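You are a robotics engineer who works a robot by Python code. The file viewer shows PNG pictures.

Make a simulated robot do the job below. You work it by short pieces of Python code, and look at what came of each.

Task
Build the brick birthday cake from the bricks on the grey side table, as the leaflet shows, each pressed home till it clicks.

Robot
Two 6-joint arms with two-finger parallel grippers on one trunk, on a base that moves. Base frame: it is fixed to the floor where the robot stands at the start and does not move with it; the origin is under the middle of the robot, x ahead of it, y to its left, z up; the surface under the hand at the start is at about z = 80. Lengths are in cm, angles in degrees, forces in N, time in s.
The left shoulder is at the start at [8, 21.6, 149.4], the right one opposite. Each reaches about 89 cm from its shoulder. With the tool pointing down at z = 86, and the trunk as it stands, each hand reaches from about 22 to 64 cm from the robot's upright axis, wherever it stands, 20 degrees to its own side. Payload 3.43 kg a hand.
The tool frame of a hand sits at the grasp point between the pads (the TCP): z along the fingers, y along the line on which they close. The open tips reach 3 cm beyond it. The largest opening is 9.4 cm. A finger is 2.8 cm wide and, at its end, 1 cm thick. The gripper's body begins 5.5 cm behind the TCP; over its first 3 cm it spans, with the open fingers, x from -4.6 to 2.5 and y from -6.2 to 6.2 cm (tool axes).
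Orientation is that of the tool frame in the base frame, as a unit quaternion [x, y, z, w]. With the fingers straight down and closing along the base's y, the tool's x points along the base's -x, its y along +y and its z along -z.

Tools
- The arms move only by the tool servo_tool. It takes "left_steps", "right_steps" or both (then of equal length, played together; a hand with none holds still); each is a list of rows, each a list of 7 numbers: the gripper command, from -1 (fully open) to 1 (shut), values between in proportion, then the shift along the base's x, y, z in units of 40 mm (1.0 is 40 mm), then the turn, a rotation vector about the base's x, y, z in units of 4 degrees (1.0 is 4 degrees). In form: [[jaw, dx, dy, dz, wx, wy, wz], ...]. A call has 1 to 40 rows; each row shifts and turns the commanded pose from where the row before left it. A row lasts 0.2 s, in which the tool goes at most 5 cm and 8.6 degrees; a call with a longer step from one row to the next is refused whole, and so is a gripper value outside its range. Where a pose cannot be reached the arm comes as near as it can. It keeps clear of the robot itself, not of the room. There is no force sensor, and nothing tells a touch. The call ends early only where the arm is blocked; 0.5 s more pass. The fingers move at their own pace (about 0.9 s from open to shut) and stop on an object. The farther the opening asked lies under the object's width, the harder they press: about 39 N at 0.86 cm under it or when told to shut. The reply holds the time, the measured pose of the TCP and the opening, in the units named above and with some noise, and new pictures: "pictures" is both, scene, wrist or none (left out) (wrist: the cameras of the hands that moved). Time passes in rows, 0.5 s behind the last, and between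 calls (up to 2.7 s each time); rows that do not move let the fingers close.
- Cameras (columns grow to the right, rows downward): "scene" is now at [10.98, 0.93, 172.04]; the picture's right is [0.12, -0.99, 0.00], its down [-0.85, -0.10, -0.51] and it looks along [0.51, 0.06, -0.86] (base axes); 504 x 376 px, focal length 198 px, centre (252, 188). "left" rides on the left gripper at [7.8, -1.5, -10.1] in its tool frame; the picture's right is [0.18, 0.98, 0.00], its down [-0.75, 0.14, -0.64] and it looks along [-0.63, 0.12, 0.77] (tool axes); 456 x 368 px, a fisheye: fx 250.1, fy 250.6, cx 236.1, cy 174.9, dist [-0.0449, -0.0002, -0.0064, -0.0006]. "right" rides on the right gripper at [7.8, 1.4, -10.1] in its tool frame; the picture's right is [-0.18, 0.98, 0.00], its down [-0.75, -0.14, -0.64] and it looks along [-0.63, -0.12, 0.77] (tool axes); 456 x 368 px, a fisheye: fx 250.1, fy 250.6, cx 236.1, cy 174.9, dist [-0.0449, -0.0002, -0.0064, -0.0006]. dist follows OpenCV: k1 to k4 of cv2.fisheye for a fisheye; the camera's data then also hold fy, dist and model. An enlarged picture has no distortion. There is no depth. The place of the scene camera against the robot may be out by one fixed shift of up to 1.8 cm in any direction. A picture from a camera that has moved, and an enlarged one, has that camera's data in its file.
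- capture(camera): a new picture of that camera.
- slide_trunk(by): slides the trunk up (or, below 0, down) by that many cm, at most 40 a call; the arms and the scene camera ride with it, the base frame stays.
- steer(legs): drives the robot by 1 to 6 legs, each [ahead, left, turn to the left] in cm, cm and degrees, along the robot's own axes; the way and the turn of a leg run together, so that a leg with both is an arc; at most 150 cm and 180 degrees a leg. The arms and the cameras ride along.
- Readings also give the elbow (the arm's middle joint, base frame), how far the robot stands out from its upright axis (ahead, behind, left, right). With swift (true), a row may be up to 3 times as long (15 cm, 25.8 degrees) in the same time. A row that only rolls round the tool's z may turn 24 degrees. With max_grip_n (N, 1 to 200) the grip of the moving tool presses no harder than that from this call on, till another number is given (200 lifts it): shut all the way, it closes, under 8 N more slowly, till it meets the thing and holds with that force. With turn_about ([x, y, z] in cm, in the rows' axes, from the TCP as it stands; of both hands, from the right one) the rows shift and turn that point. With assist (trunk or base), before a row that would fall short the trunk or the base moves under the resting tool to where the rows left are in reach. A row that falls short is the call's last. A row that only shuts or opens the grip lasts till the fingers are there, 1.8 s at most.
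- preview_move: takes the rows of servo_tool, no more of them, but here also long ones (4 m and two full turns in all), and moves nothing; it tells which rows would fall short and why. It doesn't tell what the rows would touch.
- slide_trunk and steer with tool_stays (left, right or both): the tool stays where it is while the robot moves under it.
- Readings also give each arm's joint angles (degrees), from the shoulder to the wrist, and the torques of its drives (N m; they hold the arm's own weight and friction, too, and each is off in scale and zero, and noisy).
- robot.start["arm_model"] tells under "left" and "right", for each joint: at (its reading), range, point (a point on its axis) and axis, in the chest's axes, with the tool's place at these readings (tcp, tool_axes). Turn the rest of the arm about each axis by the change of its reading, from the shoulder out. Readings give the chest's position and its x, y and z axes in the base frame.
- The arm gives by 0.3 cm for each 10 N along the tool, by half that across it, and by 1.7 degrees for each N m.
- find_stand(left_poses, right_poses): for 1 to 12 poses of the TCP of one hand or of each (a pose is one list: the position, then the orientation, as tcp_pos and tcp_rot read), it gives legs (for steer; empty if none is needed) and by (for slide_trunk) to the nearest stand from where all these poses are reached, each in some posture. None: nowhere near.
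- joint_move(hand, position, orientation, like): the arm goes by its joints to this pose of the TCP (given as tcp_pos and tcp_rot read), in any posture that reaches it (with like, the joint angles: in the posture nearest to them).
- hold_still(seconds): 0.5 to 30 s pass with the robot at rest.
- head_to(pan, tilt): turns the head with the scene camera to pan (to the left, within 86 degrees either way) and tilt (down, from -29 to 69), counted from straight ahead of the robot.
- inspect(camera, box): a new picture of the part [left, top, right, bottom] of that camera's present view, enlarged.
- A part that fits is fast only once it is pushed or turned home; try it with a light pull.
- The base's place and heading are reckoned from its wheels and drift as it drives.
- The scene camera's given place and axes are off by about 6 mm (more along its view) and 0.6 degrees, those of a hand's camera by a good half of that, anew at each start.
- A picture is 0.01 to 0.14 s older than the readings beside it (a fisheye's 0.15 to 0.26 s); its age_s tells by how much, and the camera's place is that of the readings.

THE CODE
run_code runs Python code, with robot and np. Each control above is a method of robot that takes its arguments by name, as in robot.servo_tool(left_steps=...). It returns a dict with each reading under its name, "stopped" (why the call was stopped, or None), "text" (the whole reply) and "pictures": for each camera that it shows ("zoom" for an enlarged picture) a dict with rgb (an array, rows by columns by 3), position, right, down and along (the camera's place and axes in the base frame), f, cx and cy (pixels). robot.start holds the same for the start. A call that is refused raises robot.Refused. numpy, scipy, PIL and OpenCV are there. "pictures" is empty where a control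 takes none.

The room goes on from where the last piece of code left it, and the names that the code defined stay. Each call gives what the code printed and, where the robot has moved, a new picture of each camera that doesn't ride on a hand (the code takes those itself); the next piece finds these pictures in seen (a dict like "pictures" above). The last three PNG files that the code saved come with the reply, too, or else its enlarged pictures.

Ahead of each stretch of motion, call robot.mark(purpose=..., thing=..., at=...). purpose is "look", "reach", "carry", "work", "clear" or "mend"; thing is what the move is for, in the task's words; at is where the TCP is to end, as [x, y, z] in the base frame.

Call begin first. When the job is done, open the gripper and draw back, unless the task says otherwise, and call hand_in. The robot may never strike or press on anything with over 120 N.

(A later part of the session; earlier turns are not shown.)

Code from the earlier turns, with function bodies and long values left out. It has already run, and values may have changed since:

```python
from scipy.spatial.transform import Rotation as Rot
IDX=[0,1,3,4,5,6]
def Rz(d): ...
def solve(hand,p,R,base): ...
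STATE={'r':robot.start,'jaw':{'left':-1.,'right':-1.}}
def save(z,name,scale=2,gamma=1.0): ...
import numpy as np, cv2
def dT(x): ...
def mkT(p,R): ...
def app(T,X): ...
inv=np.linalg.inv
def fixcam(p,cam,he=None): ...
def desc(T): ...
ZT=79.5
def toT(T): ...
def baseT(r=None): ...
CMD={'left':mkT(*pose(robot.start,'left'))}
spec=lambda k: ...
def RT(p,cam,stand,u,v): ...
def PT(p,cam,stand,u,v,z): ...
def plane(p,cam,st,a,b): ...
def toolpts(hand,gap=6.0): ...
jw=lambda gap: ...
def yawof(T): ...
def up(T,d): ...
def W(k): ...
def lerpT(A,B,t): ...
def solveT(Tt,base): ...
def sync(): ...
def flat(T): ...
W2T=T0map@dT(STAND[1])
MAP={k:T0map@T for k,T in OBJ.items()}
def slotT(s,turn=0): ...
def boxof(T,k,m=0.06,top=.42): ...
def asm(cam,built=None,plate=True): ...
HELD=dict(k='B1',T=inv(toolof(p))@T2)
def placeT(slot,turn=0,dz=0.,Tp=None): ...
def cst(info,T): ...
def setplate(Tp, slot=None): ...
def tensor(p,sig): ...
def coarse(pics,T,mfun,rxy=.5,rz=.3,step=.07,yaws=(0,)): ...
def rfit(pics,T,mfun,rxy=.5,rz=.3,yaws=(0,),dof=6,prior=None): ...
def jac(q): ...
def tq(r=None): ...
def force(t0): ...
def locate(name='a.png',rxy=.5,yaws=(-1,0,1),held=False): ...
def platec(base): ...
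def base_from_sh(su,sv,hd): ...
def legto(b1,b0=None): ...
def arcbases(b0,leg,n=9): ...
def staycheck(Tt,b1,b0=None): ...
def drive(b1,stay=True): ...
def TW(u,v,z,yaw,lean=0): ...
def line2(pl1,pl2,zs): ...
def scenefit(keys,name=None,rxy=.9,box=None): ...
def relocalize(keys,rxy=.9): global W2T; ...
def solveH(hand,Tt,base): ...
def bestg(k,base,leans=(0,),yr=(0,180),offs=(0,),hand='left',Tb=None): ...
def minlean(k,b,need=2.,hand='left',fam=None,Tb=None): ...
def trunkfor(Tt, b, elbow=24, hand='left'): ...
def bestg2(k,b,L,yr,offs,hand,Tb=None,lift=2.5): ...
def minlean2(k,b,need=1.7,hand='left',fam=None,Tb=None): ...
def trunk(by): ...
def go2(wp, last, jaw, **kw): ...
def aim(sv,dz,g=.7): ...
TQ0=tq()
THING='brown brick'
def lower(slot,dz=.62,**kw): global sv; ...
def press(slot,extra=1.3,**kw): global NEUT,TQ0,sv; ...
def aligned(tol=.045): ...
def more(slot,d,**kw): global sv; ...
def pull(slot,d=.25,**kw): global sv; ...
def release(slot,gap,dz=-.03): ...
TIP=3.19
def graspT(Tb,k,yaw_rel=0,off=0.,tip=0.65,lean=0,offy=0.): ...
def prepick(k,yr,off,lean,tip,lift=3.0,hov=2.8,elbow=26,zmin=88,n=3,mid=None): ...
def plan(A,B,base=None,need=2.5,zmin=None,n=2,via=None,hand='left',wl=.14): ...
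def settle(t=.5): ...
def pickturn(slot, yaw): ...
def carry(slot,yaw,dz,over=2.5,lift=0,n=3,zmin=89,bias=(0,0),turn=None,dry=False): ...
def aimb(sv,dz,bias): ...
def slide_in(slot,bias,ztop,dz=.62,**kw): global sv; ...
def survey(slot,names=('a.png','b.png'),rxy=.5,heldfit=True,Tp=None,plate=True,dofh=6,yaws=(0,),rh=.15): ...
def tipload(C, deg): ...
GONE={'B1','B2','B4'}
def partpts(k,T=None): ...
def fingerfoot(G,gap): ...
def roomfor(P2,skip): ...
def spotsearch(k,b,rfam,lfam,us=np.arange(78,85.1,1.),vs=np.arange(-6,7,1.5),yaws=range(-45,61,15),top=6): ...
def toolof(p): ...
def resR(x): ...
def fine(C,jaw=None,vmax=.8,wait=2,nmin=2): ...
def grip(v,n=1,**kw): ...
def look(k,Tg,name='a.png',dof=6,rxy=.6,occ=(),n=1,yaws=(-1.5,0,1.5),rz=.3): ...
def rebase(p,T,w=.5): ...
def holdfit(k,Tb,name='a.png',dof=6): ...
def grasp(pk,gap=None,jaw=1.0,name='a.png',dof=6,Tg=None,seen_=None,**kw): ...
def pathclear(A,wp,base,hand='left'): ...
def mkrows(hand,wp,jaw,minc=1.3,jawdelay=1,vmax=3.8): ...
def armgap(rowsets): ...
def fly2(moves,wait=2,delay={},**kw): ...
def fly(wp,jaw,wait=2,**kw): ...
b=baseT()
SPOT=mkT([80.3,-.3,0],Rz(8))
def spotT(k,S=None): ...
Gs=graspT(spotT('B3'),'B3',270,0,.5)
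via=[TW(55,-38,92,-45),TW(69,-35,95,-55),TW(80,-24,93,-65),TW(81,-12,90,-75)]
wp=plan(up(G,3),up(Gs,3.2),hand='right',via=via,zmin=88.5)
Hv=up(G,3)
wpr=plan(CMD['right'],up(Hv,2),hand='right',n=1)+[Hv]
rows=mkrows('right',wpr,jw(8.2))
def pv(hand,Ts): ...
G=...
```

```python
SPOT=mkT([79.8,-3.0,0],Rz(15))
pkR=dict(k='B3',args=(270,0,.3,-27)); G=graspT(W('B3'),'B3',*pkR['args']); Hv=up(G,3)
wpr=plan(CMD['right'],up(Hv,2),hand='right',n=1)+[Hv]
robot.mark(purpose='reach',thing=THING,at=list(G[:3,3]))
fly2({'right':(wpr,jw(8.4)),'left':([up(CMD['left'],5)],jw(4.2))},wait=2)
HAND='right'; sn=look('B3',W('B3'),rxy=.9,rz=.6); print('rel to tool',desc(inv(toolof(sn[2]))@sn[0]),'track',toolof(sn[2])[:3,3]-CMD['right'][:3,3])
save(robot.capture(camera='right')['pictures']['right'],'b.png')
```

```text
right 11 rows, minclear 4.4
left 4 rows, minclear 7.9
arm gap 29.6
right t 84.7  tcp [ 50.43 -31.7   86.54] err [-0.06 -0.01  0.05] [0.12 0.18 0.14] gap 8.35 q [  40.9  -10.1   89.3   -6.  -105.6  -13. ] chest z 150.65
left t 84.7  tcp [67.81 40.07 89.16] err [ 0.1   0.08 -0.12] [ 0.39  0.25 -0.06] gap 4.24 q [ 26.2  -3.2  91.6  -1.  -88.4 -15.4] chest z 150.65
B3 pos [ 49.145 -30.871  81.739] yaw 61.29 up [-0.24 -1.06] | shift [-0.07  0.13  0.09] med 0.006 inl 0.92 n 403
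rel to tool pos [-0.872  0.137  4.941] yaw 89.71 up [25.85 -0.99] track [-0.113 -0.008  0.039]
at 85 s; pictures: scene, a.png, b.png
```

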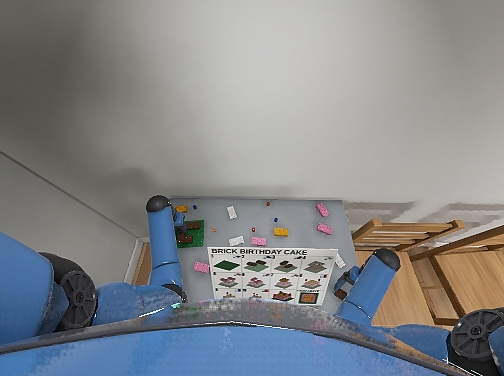

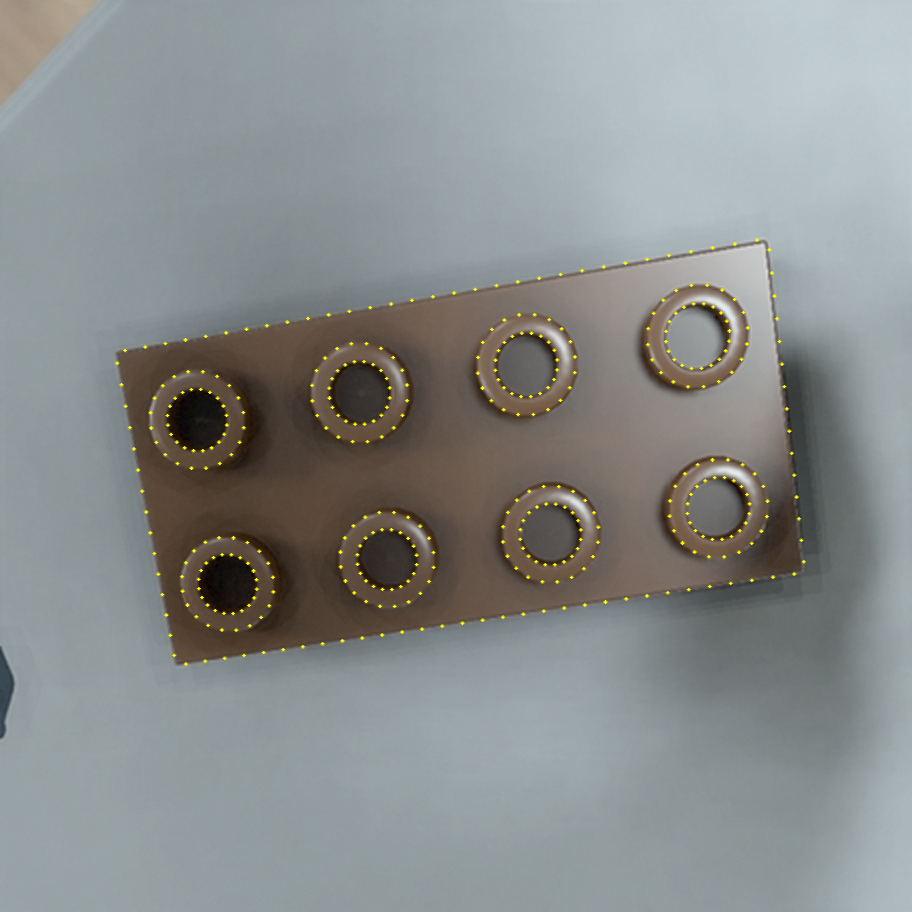

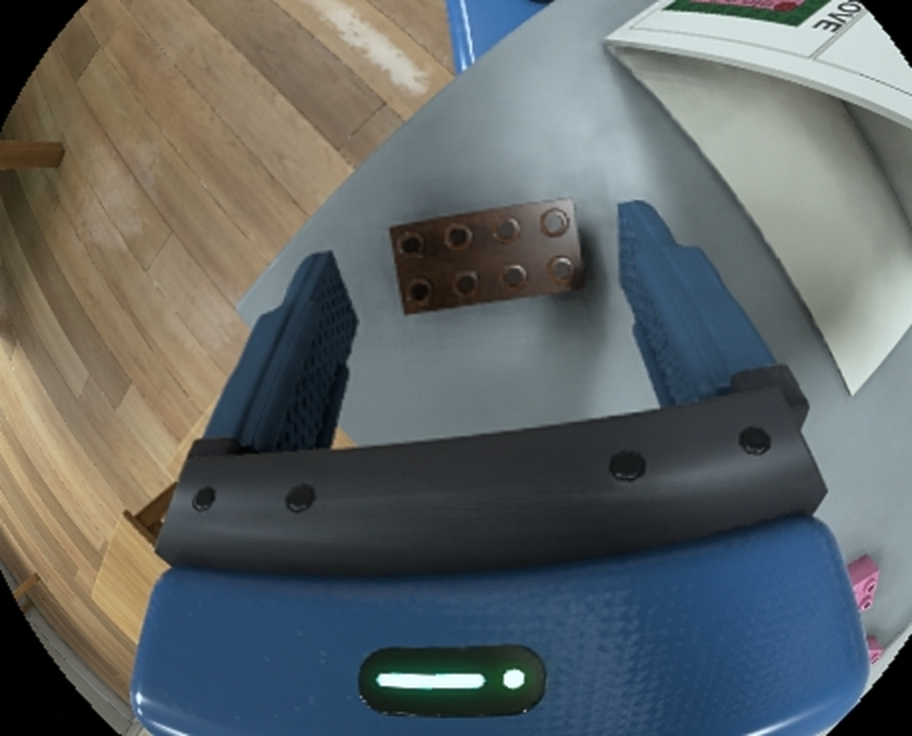

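```python
RW={'left':.5,'right':.9}
def rebase(p,T,w=None):
    Tt=toolof(p); F=lerpT(T,flat(T),RW[HAND] if w is None else w); D=flat(T)@inv(F); CMD[HAND]=D@Tt; return flat(T)
T2=grasp(pkR,gap=7.8,seen_=sn)
GR=inv(graspT(np.eye(4),'B3',*pkR['args'])); print('nominal',desc(GR))
Gs=spotT('B3')@inv(GR)
via=[TW(57,-38,92,-40,-22),TW(70,-34,95,-50,-18),TW(80,-22,93,-62,-20),TW(81,-11,90,-70,-24)]
L=up(CMD['right'],3); wp=[L]+plan(L,up(Gs,3.2),hand='right',via=via,zmin=88.5); print(pathclear(CMD['right'],wp,baseT(),'right'),[toT(T)[:3,3].round(1) for T in wp],[toT(T)[:3,2].round(2) for T in wp])
print(pv('right',wp+[Gs]))
```

```text
to go [ 0.04  0.12 -2.95]
fine t 85.9  tcp [ 50.51 -31.54  83.58] err [ 0.1   0.03 -0.01] [ 0.24  0.06 -0.18] gap 7.75 q [  40.7   -8.4   82.1   -5.5 -100.2  -11.9] chest z 150.65
grip t 87.3  tcp [ 50.48 -31.54  83.73] err [0.07 0.03 0.14] [ 0.24  0.06 -0.18] gap 6.29 q [  40.6   -8.4   82.2   -5.4 -100.4  -11.9] chest z 150.65
B3 pos [ 49.095 -30.814  81.829] yaw 61.14 up [ 0.   -1.27] | shift [-0.05  0.06  0.09] med 0.007 inl 0.92 n 374
in tool pos [ 0.551 -0.003  2.441] yaw 89.58 up [25.47 -0.91] gap 6.29
nominal pos [0.451 0.    2.305] yaw 90.00 up [26.01  0.  ]
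(20, np.float64(5.9), np.float64(2.5)) [array([ 47.3, -35.9,  86.5]), array([ 57.6, -39.1,  90.1]), array([ 70.9, -36. ,  93.9]), array([ 79.8, -23.9,  92.8]), array([ 80.3, -12. ,  89.9]), array([80.2, -4.4, 86.7])] [array([-0.38,  0.25, -0.89]), array([-0.28,  0.24, -0.93]), array([-0.19,  0.23, -0.95]), array([-0.16,  0.3 , -0.94]), array([-0.14,  0.38, -0.91]), array([-0.12,  0.44, -0.89])]
every row is in reach
at 88 s; pictures: scene, a.png
```

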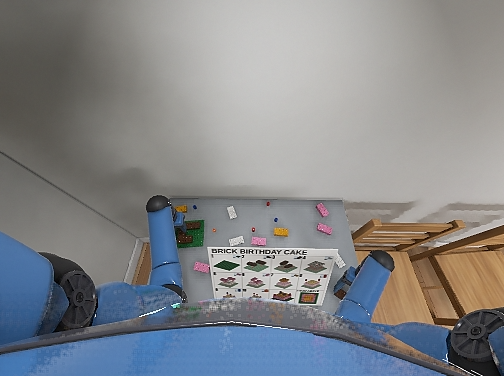

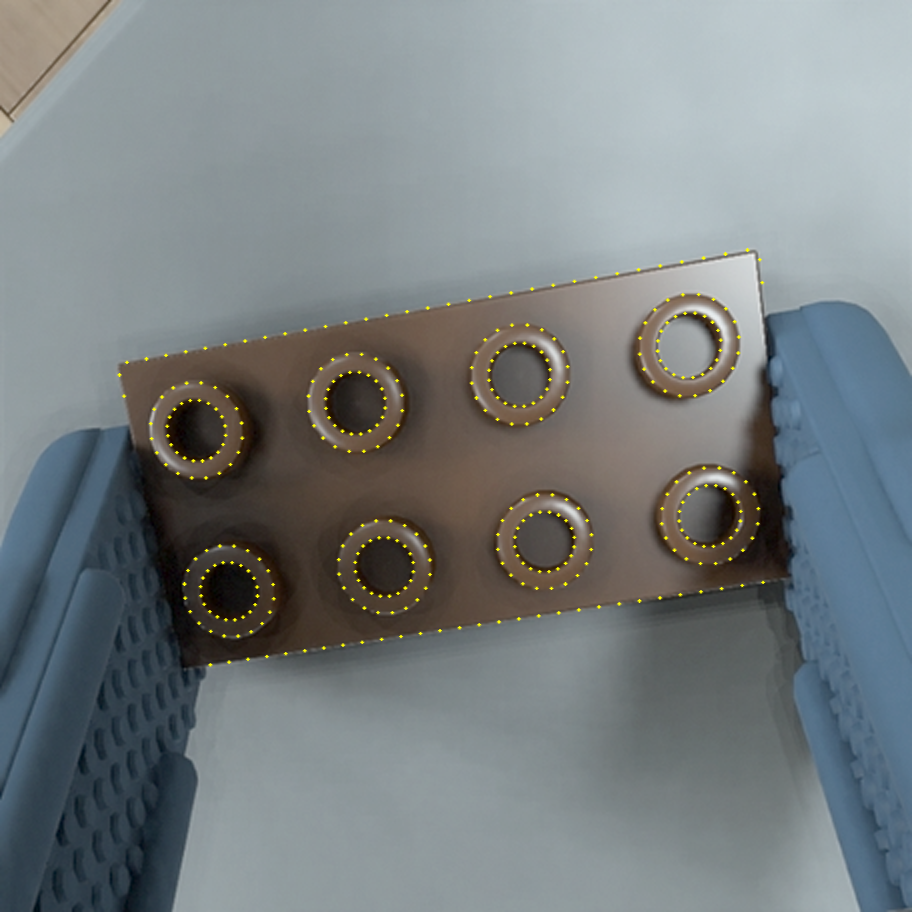

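```python
zpick=CMD['right'][2,3]; Gs[2,3]=zpick
robot.mark(purpose='carry',thing=THING,at=list(Gs[:3,3]))
fly(wp[:-1]+[up(Gs,3.2),up(Gs,.6)],1.0,wait=1)
Th=toolof(fixcam(robot.capture(camera='right')['pictures']['right'],'right'))@HELD['T']; print('held at',desc(toT(Th)),'table+H',ZT+1.92-W2T[2,3]*0)
sn=look('rH',W('rH'),dof=3,rxy=.6,name='b.png')
save(robot.capture(camera='right')['pictures']['right'],'a.png')
```

```text
right 20 rows, minclear 2.5
arm gap 29.1
right t 92.5  tcp [80.55  2.67 83.98] err [ 0.14 -0.02 -0.21] [-0.26 -0.14 -0.08] gap 6.29 q [-14.9  31.2  28.5  29.5 -65.5  70.7] chest z 150.65
held at pos [79.834 -2.871 82.189] yaw 15.01 up [-0.79 -0.52] table+H 81.60600319503362
rH pos [72.628  7.651 81.317] yaw -0.56 up [0. 0.] | shift [-0.34  0.1  -0.33] med 0.011 inl 0.85 n 96
at 92 s; pictures: scene, b.png, a.png
```

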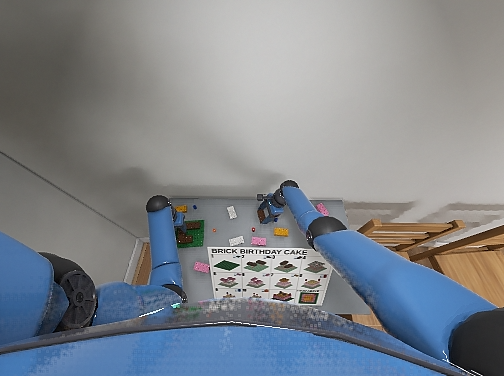

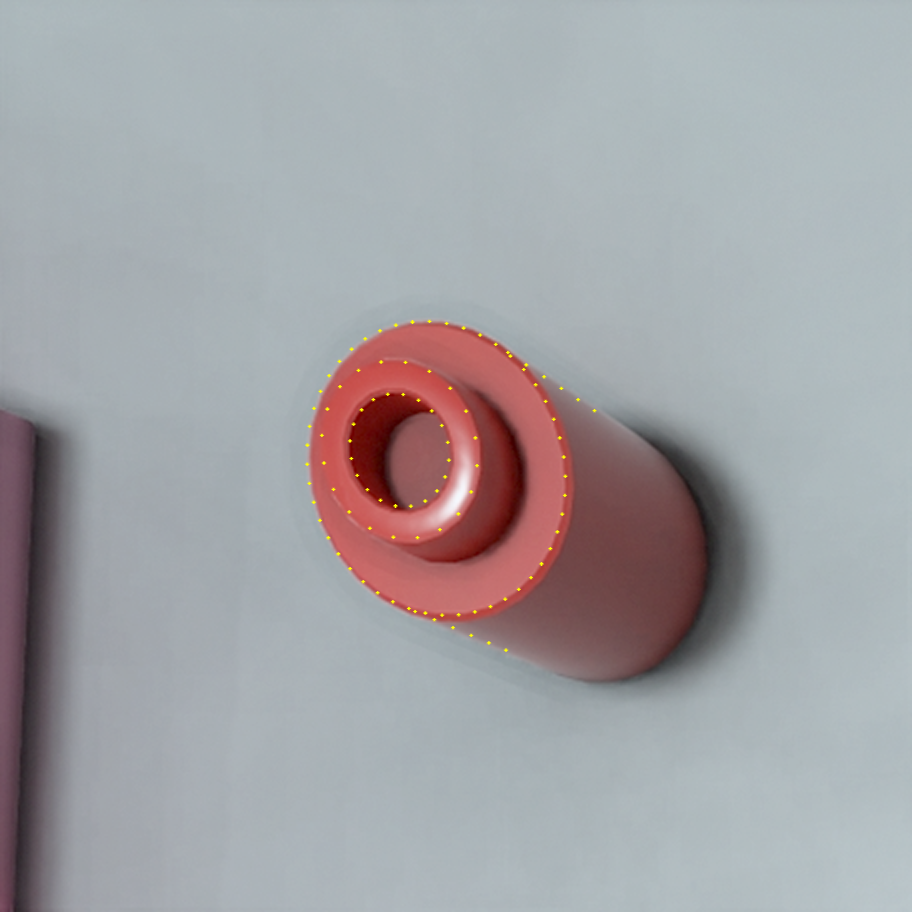

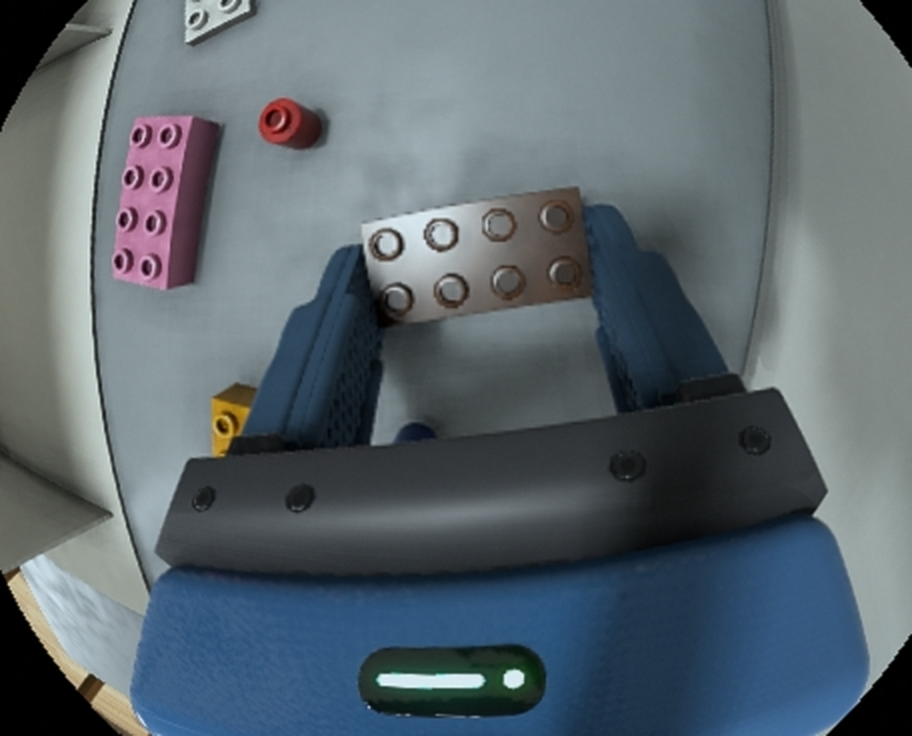

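```python
fine(up(CMD['right'],-.58),wait=1)
MAP['B3']=toT(flat(up(Th,-.58))); MAP['B3'][2,3]=MAP['PH'][2,3]
robot.mark(purpose='clear',thing=THING,at=list(TW(68,-39,94,-60)[:3,3]))
grip(jw(7.8))
L=up(CMD['right'],3); PARK=TW(67,-39,94,-62)
wr=[L]+plan(L,PARK,hand='right',via=[TW(81,-14,90,-70,-20),TW(79,-27,93,-65,-10)],zmin=88.5)
HAND='left'; pk=dict(k='B3',args=(0,1.6,.68,0)); G=graspT(W('B3'),'B3',*pk['args']); print(solveT(toT(G),baseT()),solveT(toT(up(G,2.6)),baseT()))
wl=plan(CMD['left'],up(G,2.6),n=3,zmin=88); print([toT(T)[:3,3].round(1) for T in wl])
robot.mark(purpose='reach',thing=THING,at=list(G[:3,3]))
fly2({'right':(wr,jw(7.8)),'left':(wl,jw(5.2))},delay={'left':3})
sn=look('B3',W('B3'),rxy=.7); print('rel to tool',desc(inv(toolof(sn[2]))@sn[0]))
```

```text
fine t 93.1  tcp [80.5   2.69 83.59] err [ 0.09  0.   -0.02] [-0.09  0.01  0.13] gap 6.29 q [-14.8  34.   22.1  30.5 -62.5  68.5] chest z 150.7
grip t 93.9  tcp [80.57  2.86 83.46] err [ 0.16  0.17 -0.15] [-0.09  0.01  0.13] gap 7.77 q [-14.8  33.8  22.   30.6 -62.4  68.3] chest z 150.6
(array([-24.762,  29.033,  36.22 ,   0.009, -65.271,  45.125]), np.float64(18.220034286710714), np.float64(3.29956497279793)) (array([-24.762,  25.222,  47.95 ,   0.008, -73.189,  45.127]), np.float64(29.94981099160252), np.float64(3.29954679604335))
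[array([76. , 24.7, 91.7]), array([81.5, 15.6, 93.5]), array([82.1,  6.4, 91.3]), array([81.4, -2.5, 86.2])]
right 14 rows, minclear 2.4
left 13 rows, minclear 2.5
arm gap 22.9
right t 97.6  tcp [ 70.38 -32.89  93.8 ] err [ 0.09  0.04 -0.24] [ 0.1  -0.05 -0.21] gap 7.77 q [ 24.4   0.5  96.    0.  -96.5  32.4] chest z 150.6
left t 97.6  tcp [81.39  4.7  86.14] err [-0.05 -0.03 -0.06] [ 0.21  0.15 -0.07] gap 5.16 q [-25.   25.3  47.7  -0.1 -73.2  45.3] chest z 150.6
B3 pos [80.094  4.248 81.74 ] yaw 20.25 up [-0.03  0.14] | shift [0.15 0.07 0.09] med 0.006 inl 0.94 n 430
rel to tool pos [ 1.371 -0.054  4.467] yaw 179.66 up [-0.    0.47]
at 98 s; pictures: scene, a.png
```

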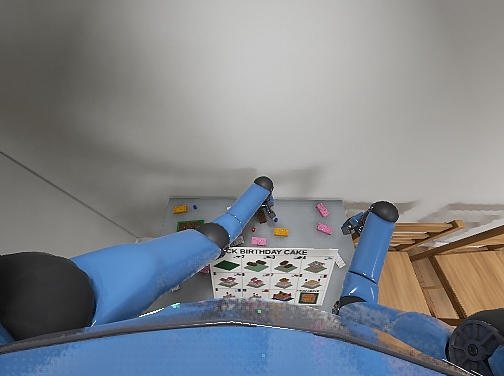

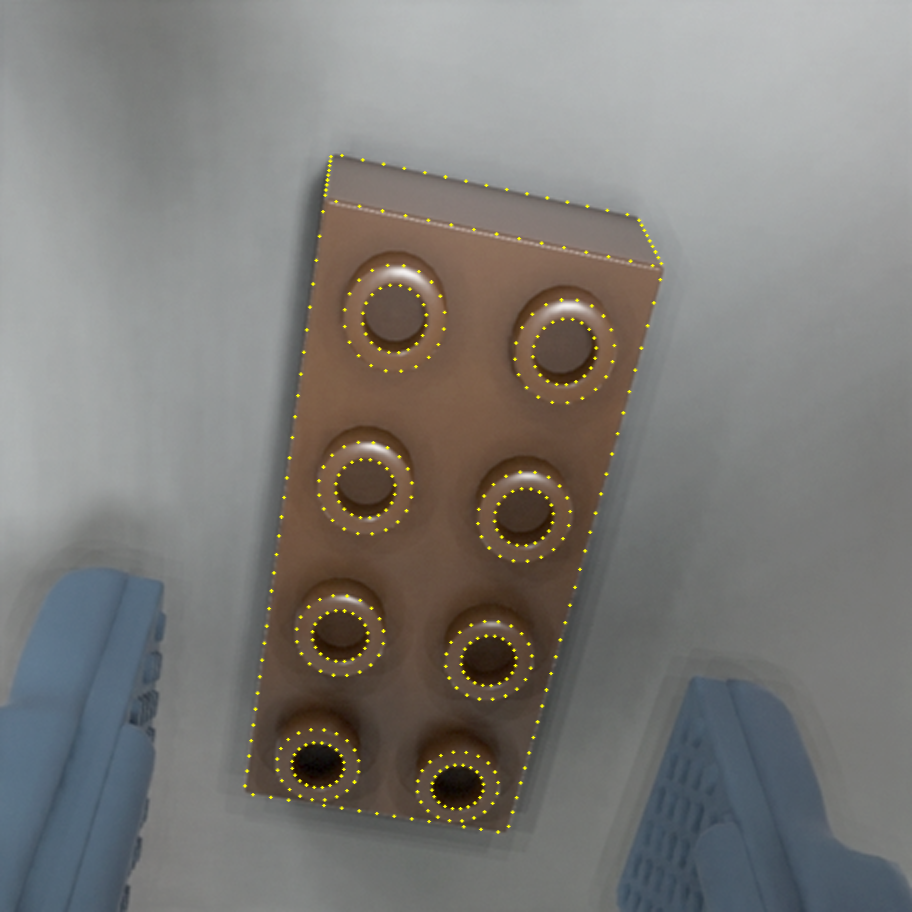

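```python
grasp(pk,seen_=sn,name=None); print('tips above underside',HELD['T'][2,3]+1.92-TIP)
assert abs(HELD['T'][0,3]-1.6)<.13 and HELD['T'][2,3]+1.92-TIP>.52
GONE.add('B3')
carry('brown_right',5,2.8,over=1.2,lift=2.8,bias=(-.12,-.13))
sv=survey('brown_right',rxy=.6); setplate(sv['Tp'],'brown_right')
```

```text
to go [ 0.22  0.06 -2.52]
fine t 98.5  tcp [81.75  4.82 83.71] err [0.15 0.02 0.02] [-0.15  0.21  0.25] gap 5.16 q [-24.6  29.6  35.4   0.4 -65.   45.2] chest z 150.77
grip t 99.8  tcp [81.56  4.71 83.63] err [-0.04 -0.09 -0.06] [-0.21 -0.15  0.14] gap 3.04 q [-24.7  29.1  36.1   0.2 -65.1  45.4] chest z 150.77
B3 pos [79.996  4.094 81.705] yaw 20.55 up [-0.14  0.16] | shift [-0.1  -0.15 -0.03] med 0.005 inl 0.97 n 385
in tool pos [ 1.599 -0.002  1.936] yaw 179.91 up [0.11 0.01] gap 3.04
tips above underside 0.6657253032220711
path (13, np.float64(19.5), np.float64(2.4)) [array([81.5, -2.4, 86.5]), array([82. ,  6. , 90.8]), array([81.4, 14.9, 94. ]), array([76.7, 21.5, 92. ]), array([71.3, 27.5, 88.2]), array([71.3, 27.5, 87. ])] tool at plate [-0.12 -3.33  6.65]
left 13 rows, minclear 2.5
arm gap 23.2
left t 103.4  tcp [68.83 33.88 86.95] err [ 0.06  0.23 -0.13] [-0.35 -0.03 -0.02] gap 3.04 q [ 15.9  -4.6  88.9   0.1 -84.4  -5.3] chest z 150.77
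plate pos [68.399 36.912 80.387] yaw 10.55 up [0.14 0.11] shift [ 0.11 -0.03 -0.04] med 0.009 inl 0.85 n 1438
held in tool pos [1.604 0.002 1.909] yaw 179.93 up [ 0.29 -0.39] med 0.005 inl 0.99
HELD vs slot pos [-0.215 -0.044  2.67 ] yaw -0.09 up [-0.26 -0.28] | corners [2.69 2.68 2.66 2.65] | track [ 0.03  0.05 -0.19]
at 103 s; pictures: scene, a.png, b.png
```

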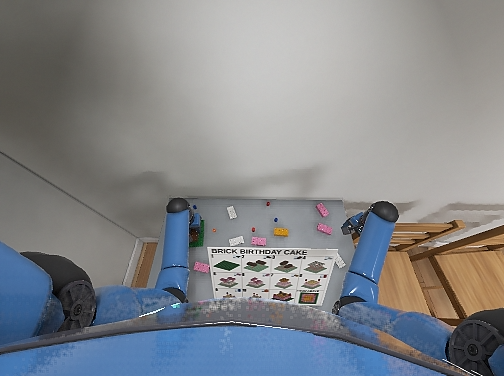

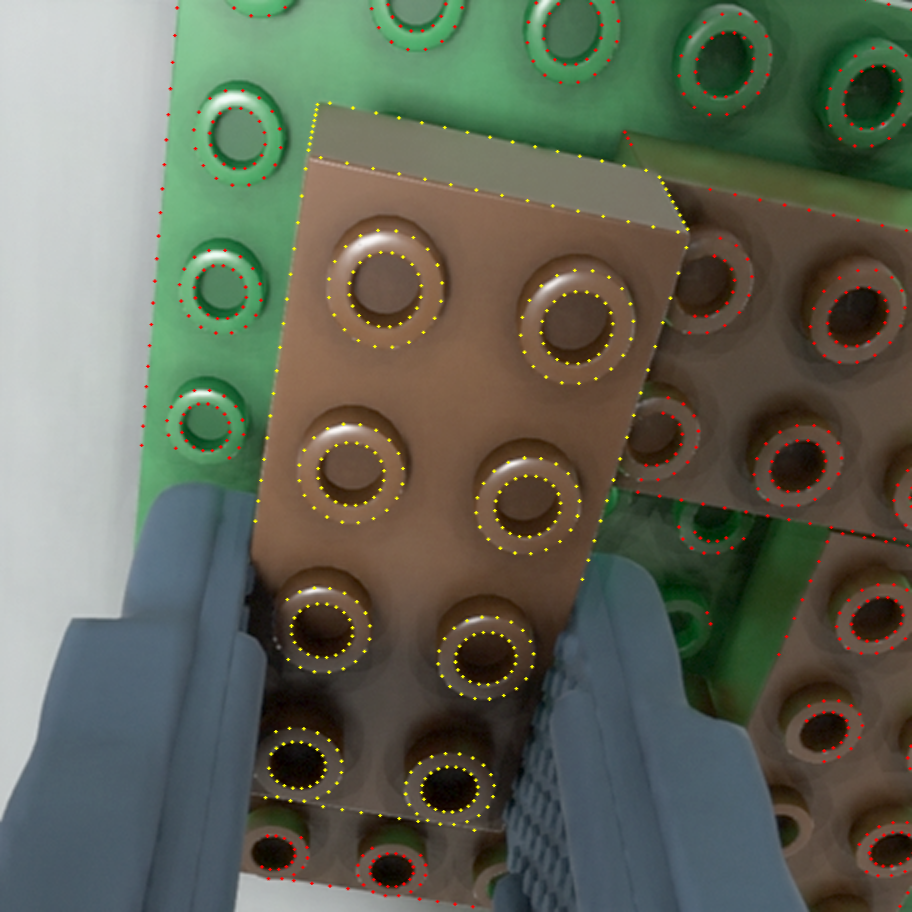

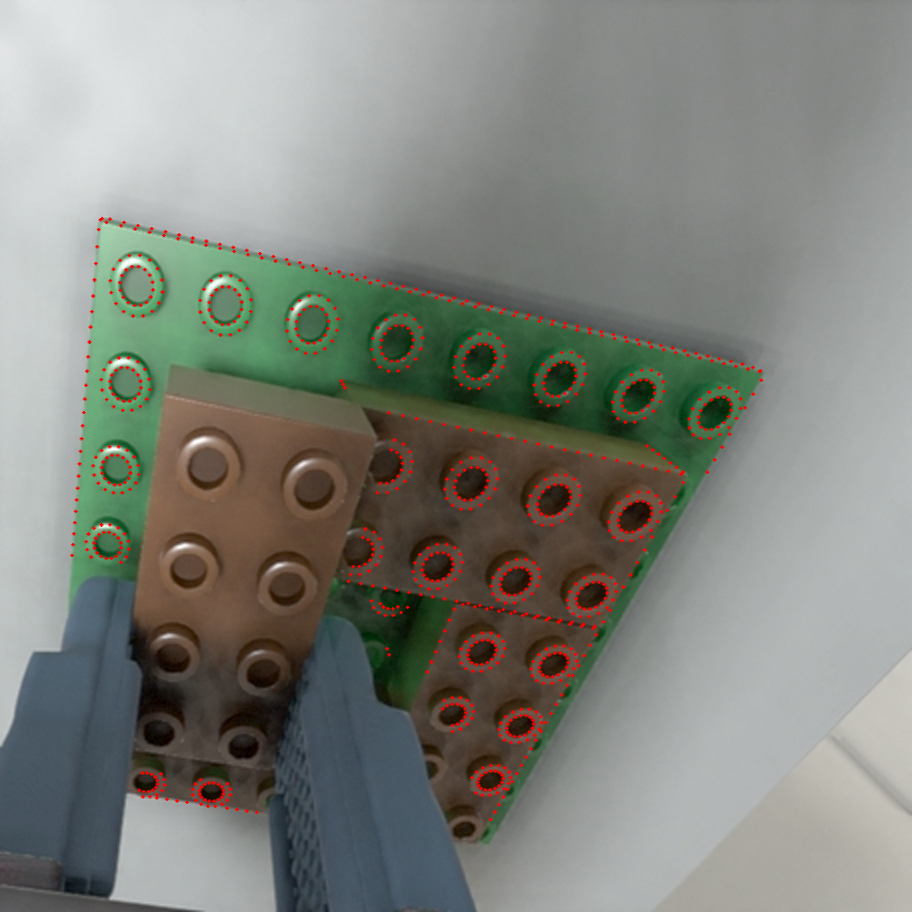

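```python
def press(slot,extra=1.7,tip=1.1,**kw):
    global sv,NEUT,TQ0
    TQ0=tq(); d=sv['rel'][2,3]; NEUT=up(CMD['left'],-d)
    robot.mark(purpose='work',thing=THING,at=list(NEUT[:3,3]))
    fine([up(NEUT,.1),tipload(up(NEUT,-extra),tip)],vmax=.45,wait=1); print('force',force(TQ0))
    sv=survey(slot,names=('a.png',),rxy=.35,**kw)
slide_in('brown_right',(-.09,-.12),2.35,dz=.66)
if not aligned(.05): lower('brown_right',dz=.6)
if aligned(.05): press('brown_right',extra=1.8)
```

```text
fine t 104.9  tcp [69.12 33.92 85.  ] err [ 0.15  0.19 -0.06] [-0.12 -0.18 -0.1 ] gap 3.04 q [ 15.9  -3.4  84.    0.2 -80.7  -5.2] chest z 150.57
plate pos [68.453 36.924 80.51 ] yaw 10.49 up [0.11 0.07] shift [0.05 0.01 0.11] med 0.011 inl 0.84 n 1335
held in tool pos [1.598 0.003 1.918] yaw 179.93 up [ 0.29 -0.38] med 0.005 inl 0.99
HELD vs slot pos [ 0.035 -0.039  0.693] yaw -0.09 up [-0.33 -0.27] | corners [0.72 0.7  0.68 0.67] | track [ 0.11  0.01 -0.02]
stud errors [0.057 0.053]
fine t 105.8  tcp [69.2  33.88 84.84] err [ 0.26  0.11 -0.12] [-0.27  0.05 -0.19] gap 3.04 q [ 16.2  -2.9  83.3   0.6 -81.1  -5.6] chest z 150.57
plate pos [68.402 36.955 80.418] yaw 10.59 up [0.2  0.17] shift [-0.05  0.03 -0.1 ] med 0.011 inl 0.84 n 1344
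held in tool pos [1.597 0.003 1.922] yaw 179.93 up [ 0.3  -0.36] med 0.005 inl 0.99
HELD vs slot pos [ 0.043 -0.038  0.562] yaw -0.13 up [0.29 0.2 ] | corners [0.54 0.55 0.57 0.58] | track [ 0.13  0.03 -0.15]
stud errors [0.061 0.052]
at 106 s; pictures: scene, a.png
```

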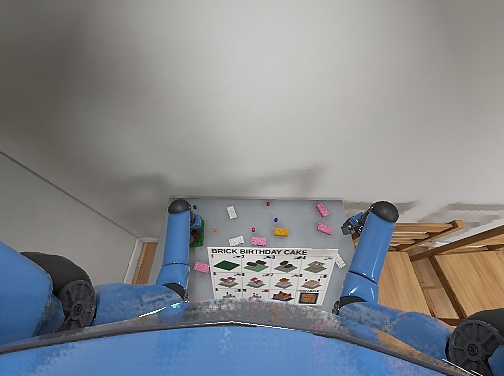

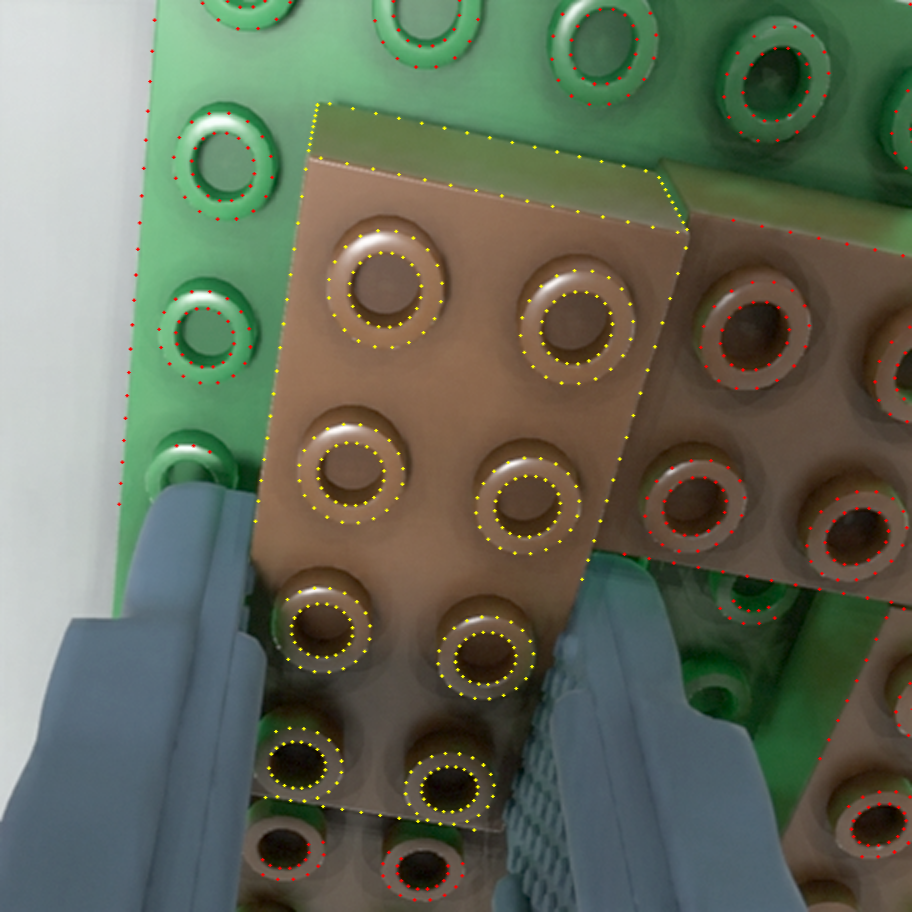

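```python
def press(slot,extra=1.8,tip=1.1,gain=.7,**kw):
    global sv,NEUT,TQ0
    TQ0=tq(); H=spec(HELD['k'])[2]; e=app(sv['rel'],np.array([[0,0,-H]]))[0]; NEUT=up(CMD['left'],-(e[2]+H)); NEUT[:3,3]-=gain*sv['S'][:3,:3]@[e[0],e[1],0]
    robot.mark(purpose='work',thing=THING,at=list(NEUT[:3,3]))
    fine([up(NEUT,e[2]+H-.03),up(NEUT,.1),tipload(up(NEUT,-extra),tip)],vmax=.42,wait=1); print('force',force(TQ0))
    sv=survey(slot,names=('a.png',),rxy=.35,**kw)
press('brown_right')
```

```text
fine t 107.5  tcp [68.96 33.83 84.31] err [0.12 0.05 1.71] [ 0.08  0.27 -0.19] gap 3.04 q [ 16.3  -2.5  81.2   0.3 -78.7  -5.7] chest z 150.76
force [  7.9   2.  -46.2]
plate pos [68.359 37.049 80.49 ] yaw 10.45 up [-0.21 -0.11] shift [-0.05  0.09  0.06] med 0.011 inl 0.85 n 1338
held in tool pos [ 1.598 -0.001  1.905] yaw 179.89 up [-0.05 -0.18] med 0.005 inl 0.99
HELD vs slot pos [-0.004 -0.003  0.   ] yaw 0.06 up [-0.08  0.05] | corners [ 0.    0.01 -0.01 -0.  ] | track [0.08 0.11 1.71]
at 108 s; pictures: scene, a.png
```

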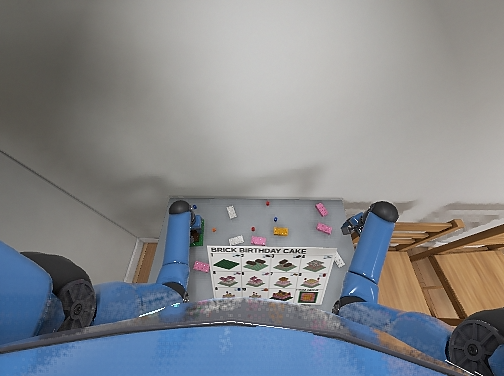

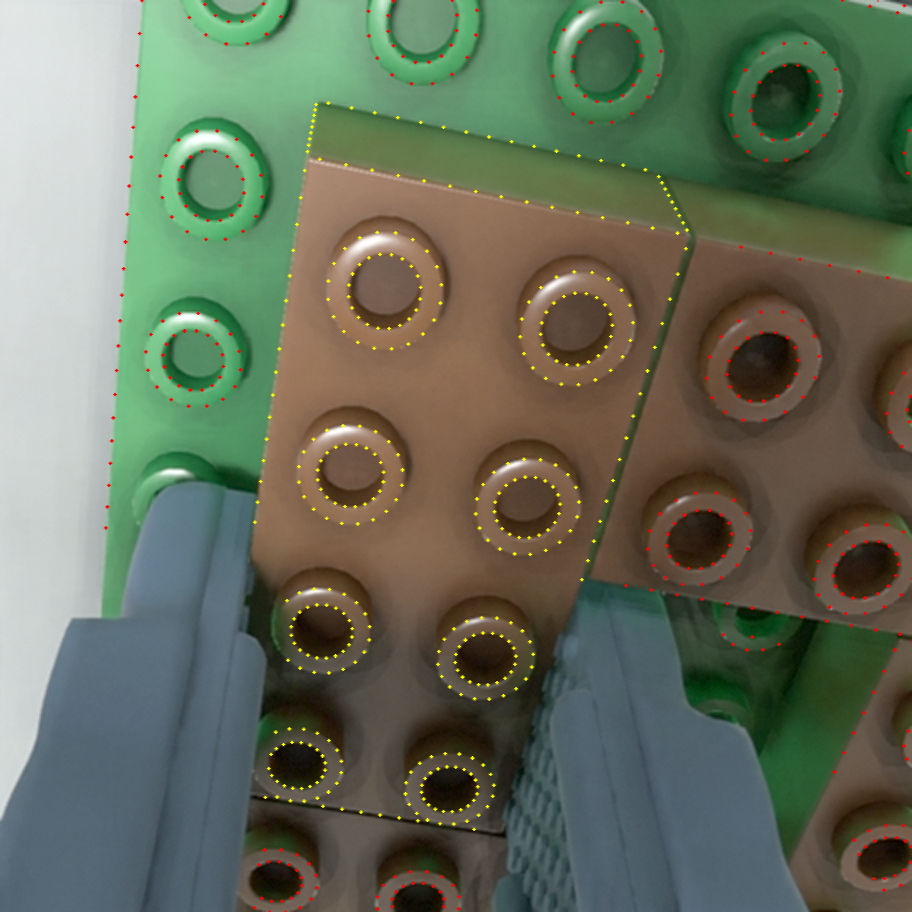

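```python
pull('brown_right'); assert abs(sv['rel'][2,3])<.05
release('brown_right',4.2)
b=baseT(); sh=np.r_[b[:2],0]+Rz(b[2])@[7.97,21.55,0]; print(sh)
LIM={}
for az in(-10,0,10,20,30,40,55,70):
    lo,hi=10,34
    for i in range(5):
        m=(lo+hi)/2; X=sh+Rz(az+b[2])@[m,0,0]; T=TW(X[0],X[1],83.2,az+b[2]); X2=sh+Rz(az+b[2])@[34,0,0]
        t=pv('left',[TW(X2[0],X2[1],83.2,az+b[2]),T])
        if t.startswith('every'): hi=m
        else: lo=m
    X=sh+Rz(az+b[2])@[hi,0,0]; q=solveT(toT(TW(X[0],X[1],83.2,az+b[2])),b)[0]; LIM[az]=q[1]; print(az,'r',hi,q.round(1))
```

```text
fine t 108.8  tcp [68.98 33.92 84.47] err [ 0.07  0.12 -0.18] [ 0.19 -0.02 -0.31] gap 3.04 q [ 16.2  -3.   82.7   0.2 -80.2  -5.5] chest z 150.76
force [ 0.   1.8 -0.9]
plate pos [68.435 37.104 80.693] yaw 10.36 up [0.64 0.12] shift [0.03 0.14 0.26] med 0.011 inl 0.82 n 1341
held in tool pos [ 1.597 -0.001  1.892] yaw 179.89 up [-0.29 -0.2 ] med 0.005 inl 1.00
HELD vs slot pos [-0.002 -0.002  0.002] yaw 0.06 up [-0.01  0.04] | corners [0. 0. 0. 0.] | track [ 0.13  0.17 -0.14]
release t 109.9  tcp [68.99 33.95 84.09] err [ 0.08  0.15 -0.28] [ 0.06  0.2  -0.31] gap 4.23 q [ 16.1  -2.8  81.9   0.1 -79.9  -5.5] chest z 150.77
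plate pos [68.57  36.948 80.377] yaw 10.30 up [-0.06 -0.14] shift [ 0.16 -0.01 -0.05] med 0.013 inl 0.79 n 1281
[39.938 21.804  0.   ]
-10 r 10.75 [-10.  -34.5 103.    0.  -68.5   0. ]
0 r 10.75 [ -0.  -34.5 103.    0.  -68.5   0. ]
10 r 10.75 [ 10.  -34.5 103.    0.  -68.5   0. ]
20 r 16.75 [ 20.  -26.   98.9  -0.  -73.    0. ]
30 r 22.0 [ 30.  -18.3  93.9  -0.  -75.6   0. ]
40 r 24.25 [ 40.  -14.9  91.3  -0.  -76.4   0. ]
55 r 25.75 [ 55.  -12.6  89.4  -0.  -76.8   0. ]
70 r 25.75 [ 70.  -12.6  89.4  -0.  -76.8   0. ]
at 110 s; pictures: scene, a.png
```

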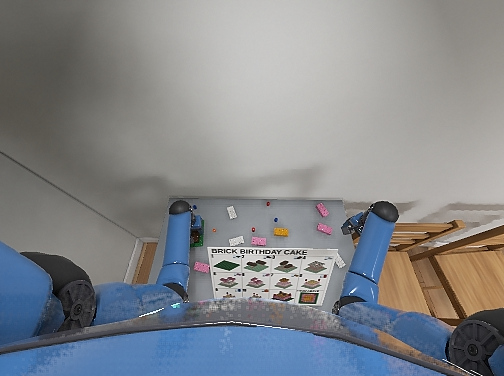

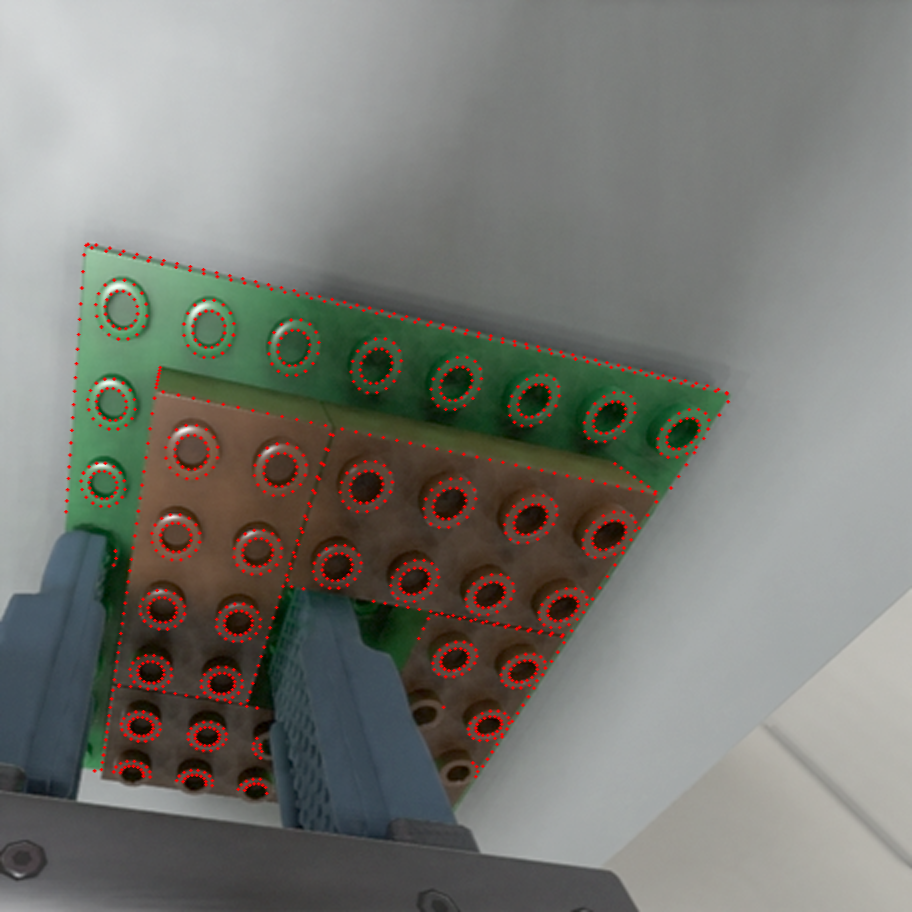

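```python
_solve=solve
def solve(hand,p,R,base):
    q,jm,c=_solve(hand,p,R,base)
    if q is not None: jm=min(jm,q[1]-np.interp(q[0],[10,20,30,40,55],[-45,-26,-18.3,-14.9,-12.6])+1.5)
    return q,jm,c
THING='white plate'; HAND='right'; b=baseT()
pkR=dict(k='WR',args=(0,0,.08,0)); G=graspT(W('WR'),'WR',*pkR['args']); Hv=up(G,2.2); print(solveH('right',toT(G),b),solveH('right',toT(Hv),b))
wr=plan(CMD['right'],up(Hv,2),hand='right',n=1)+[Hv]; print([toT(T)[:3,3].round(1) for T in wr])
robot.mark(purpose='reach',thing=THING,at=list(G[:3,3]))
Lw=up(CMD['left'],4.5)
fly2({'right':(wr,jw(5.2)),'left':([Lw],jw(4.2))},jawdelay=0)
sn=look('WR',W('WR'),rxy=.7,rz=.4); print('rel to tool',desc(inv(toolof(sn[2]))@sn[0]))
```

```text
(array([ 26.244,  -8.155,  84.872,  -0.004, -76.727, -56.462]), np.float64(14.537115293640891), np.float64(2.3073451396111473)) (array([ 26.244,  -9.256,  90.05 ,  -0.004, -80.805, -56.463]), np.float64(13.436556510480827), np.float64(2.7699500805925537))
[array([ 63.6, -37.6,  90.6]), array([ 60.3, -36.1,  87.2]), array([ 60.3, -36.1,  85.2])]
right 15 rows, minclear 2.8
left 4 rows, minclear 5.0
arm gap 30.2
right t 113.4  tcp [ 63.44 -30.68  85.1 ] err [ 0.12 -0.05 -0.1 ] [0.08 0.14 0.06] gap 5.16 q [ 26.1  -8.9  89.9   0.2 -81.2 -56.3] chest z 150.77
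left t 113.4  tcp [68.91 33.77 88.63] err [ 0.   -0.03 -0.24] [ 0.17  0.21 -0.31] gap 4.23 q [ 15.9  -4.5  92.    0.1 -88.3  -5.2] chest z 150.77
WR pos [ 63.292 -30.463  80.449] yaw 29.72 up [0.33 0.04] | shift [-0.03  0.17  0.08] med 0.003 inl 0.97 n 409
rel to tool pos [0.111 0.184 4.723] yaw -179.95 up [-0.44  0.06]
at 113 s; pictures: scene, a.png
```

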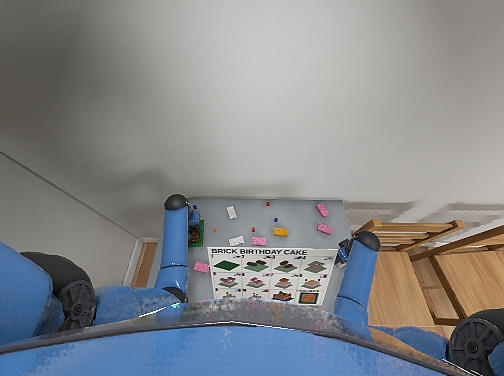

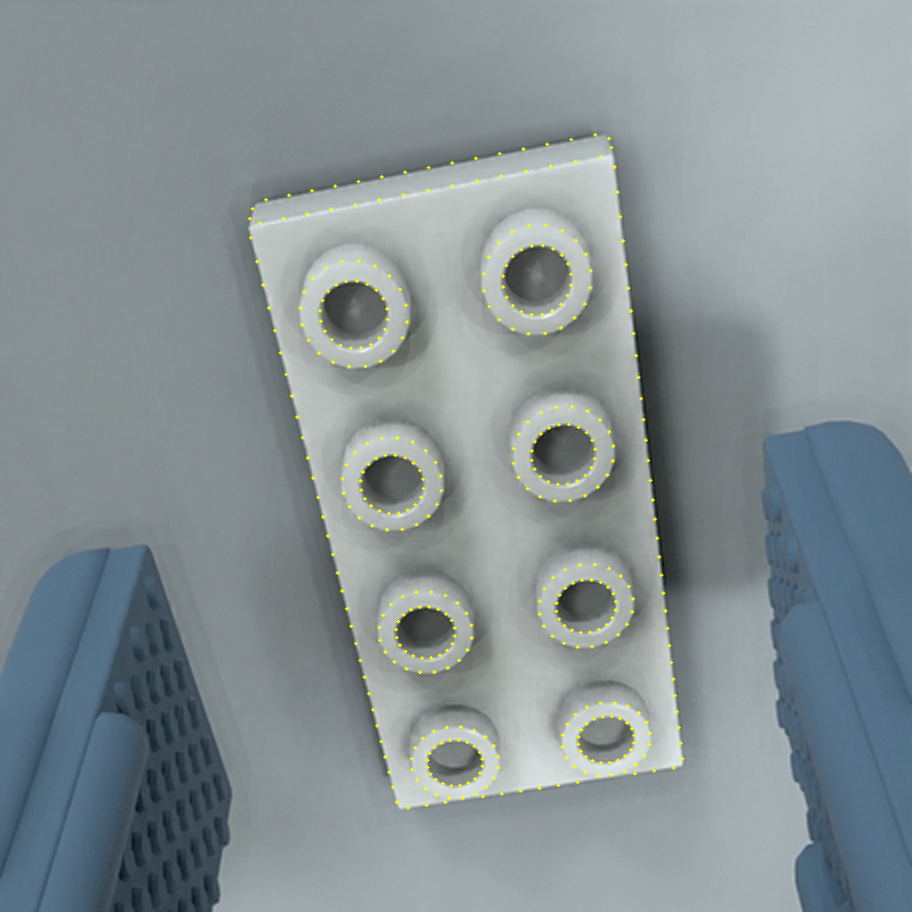

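```python
pkR['args']=(0,0,.04,0)
T2=grasp(pkR,gap=4.6,seen_=sn); print('tips above underside',HELD['T'][2,3]+.64-TIP, np.array(STATE['r']['right_joint torques'])[IDX])
res=spotsearch('WR',baseT(),(0,0,0,5),(0,1.6,0,5),us=np.arange(79,83,.5),vs=np.arange(-4,3,1.),yaws=(0,10,20,30),top=4)
```

```text
to go [-0.18  0.12 -2.13]
fine t 114.3  tcp [ 63.17 -30.7   83.  ] err [-0.12 -0.24 -0.04] [-0.25  0.05  0.08] gap 4.59 q [ 26.   -8.3  85.2  -0.2 -76.9 -56.1] chest z 150.77
grip t 115.5  tcp [ 63.15 -30.66  82.99] err [-0.14 -0.2  -0.05] [-0.14  0.08  0.08] gap 3.06 q [ 26.   -8.2  85.2  -0.1 -77.  -56.2] chest z 150.77
WR pos [ 63.386 -30.44   80.553] yaw 29.85 up [ 0.33 -0.16] | shift [0.09 0.02 0.1 ] med 0.005 inl 0.97 n 357
in tool pos [-0.094 -0.007  2.569] yaw 180.00 up [-0.06 -0.37] gap 3.06
tips above underside 0.01941270842230569 [0.06 5.63 5.89 0.02 0.02 0.08]
(np.float64(3.6), np.float64(80.5), np.float64(-1.0), 0, array([3.6, 3.6]), np.float64(2.7))
(np.float64(3.6), np.float64(80.5), np.float64(0.0), 0, array([4. , 3.6]), np.float64(3.1))
(np.float64(3.2), np.float64(80.0), np.float64(0.0), 0, array([3.4, 3.2]), np.float64(2.8))
(np.float64(3.2), np.float64(80.5), np.float64(-2.0), 0, array([3.2, 3.6]), np.float64(2.6))
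at 116 s; pictures: scene, a.png
```

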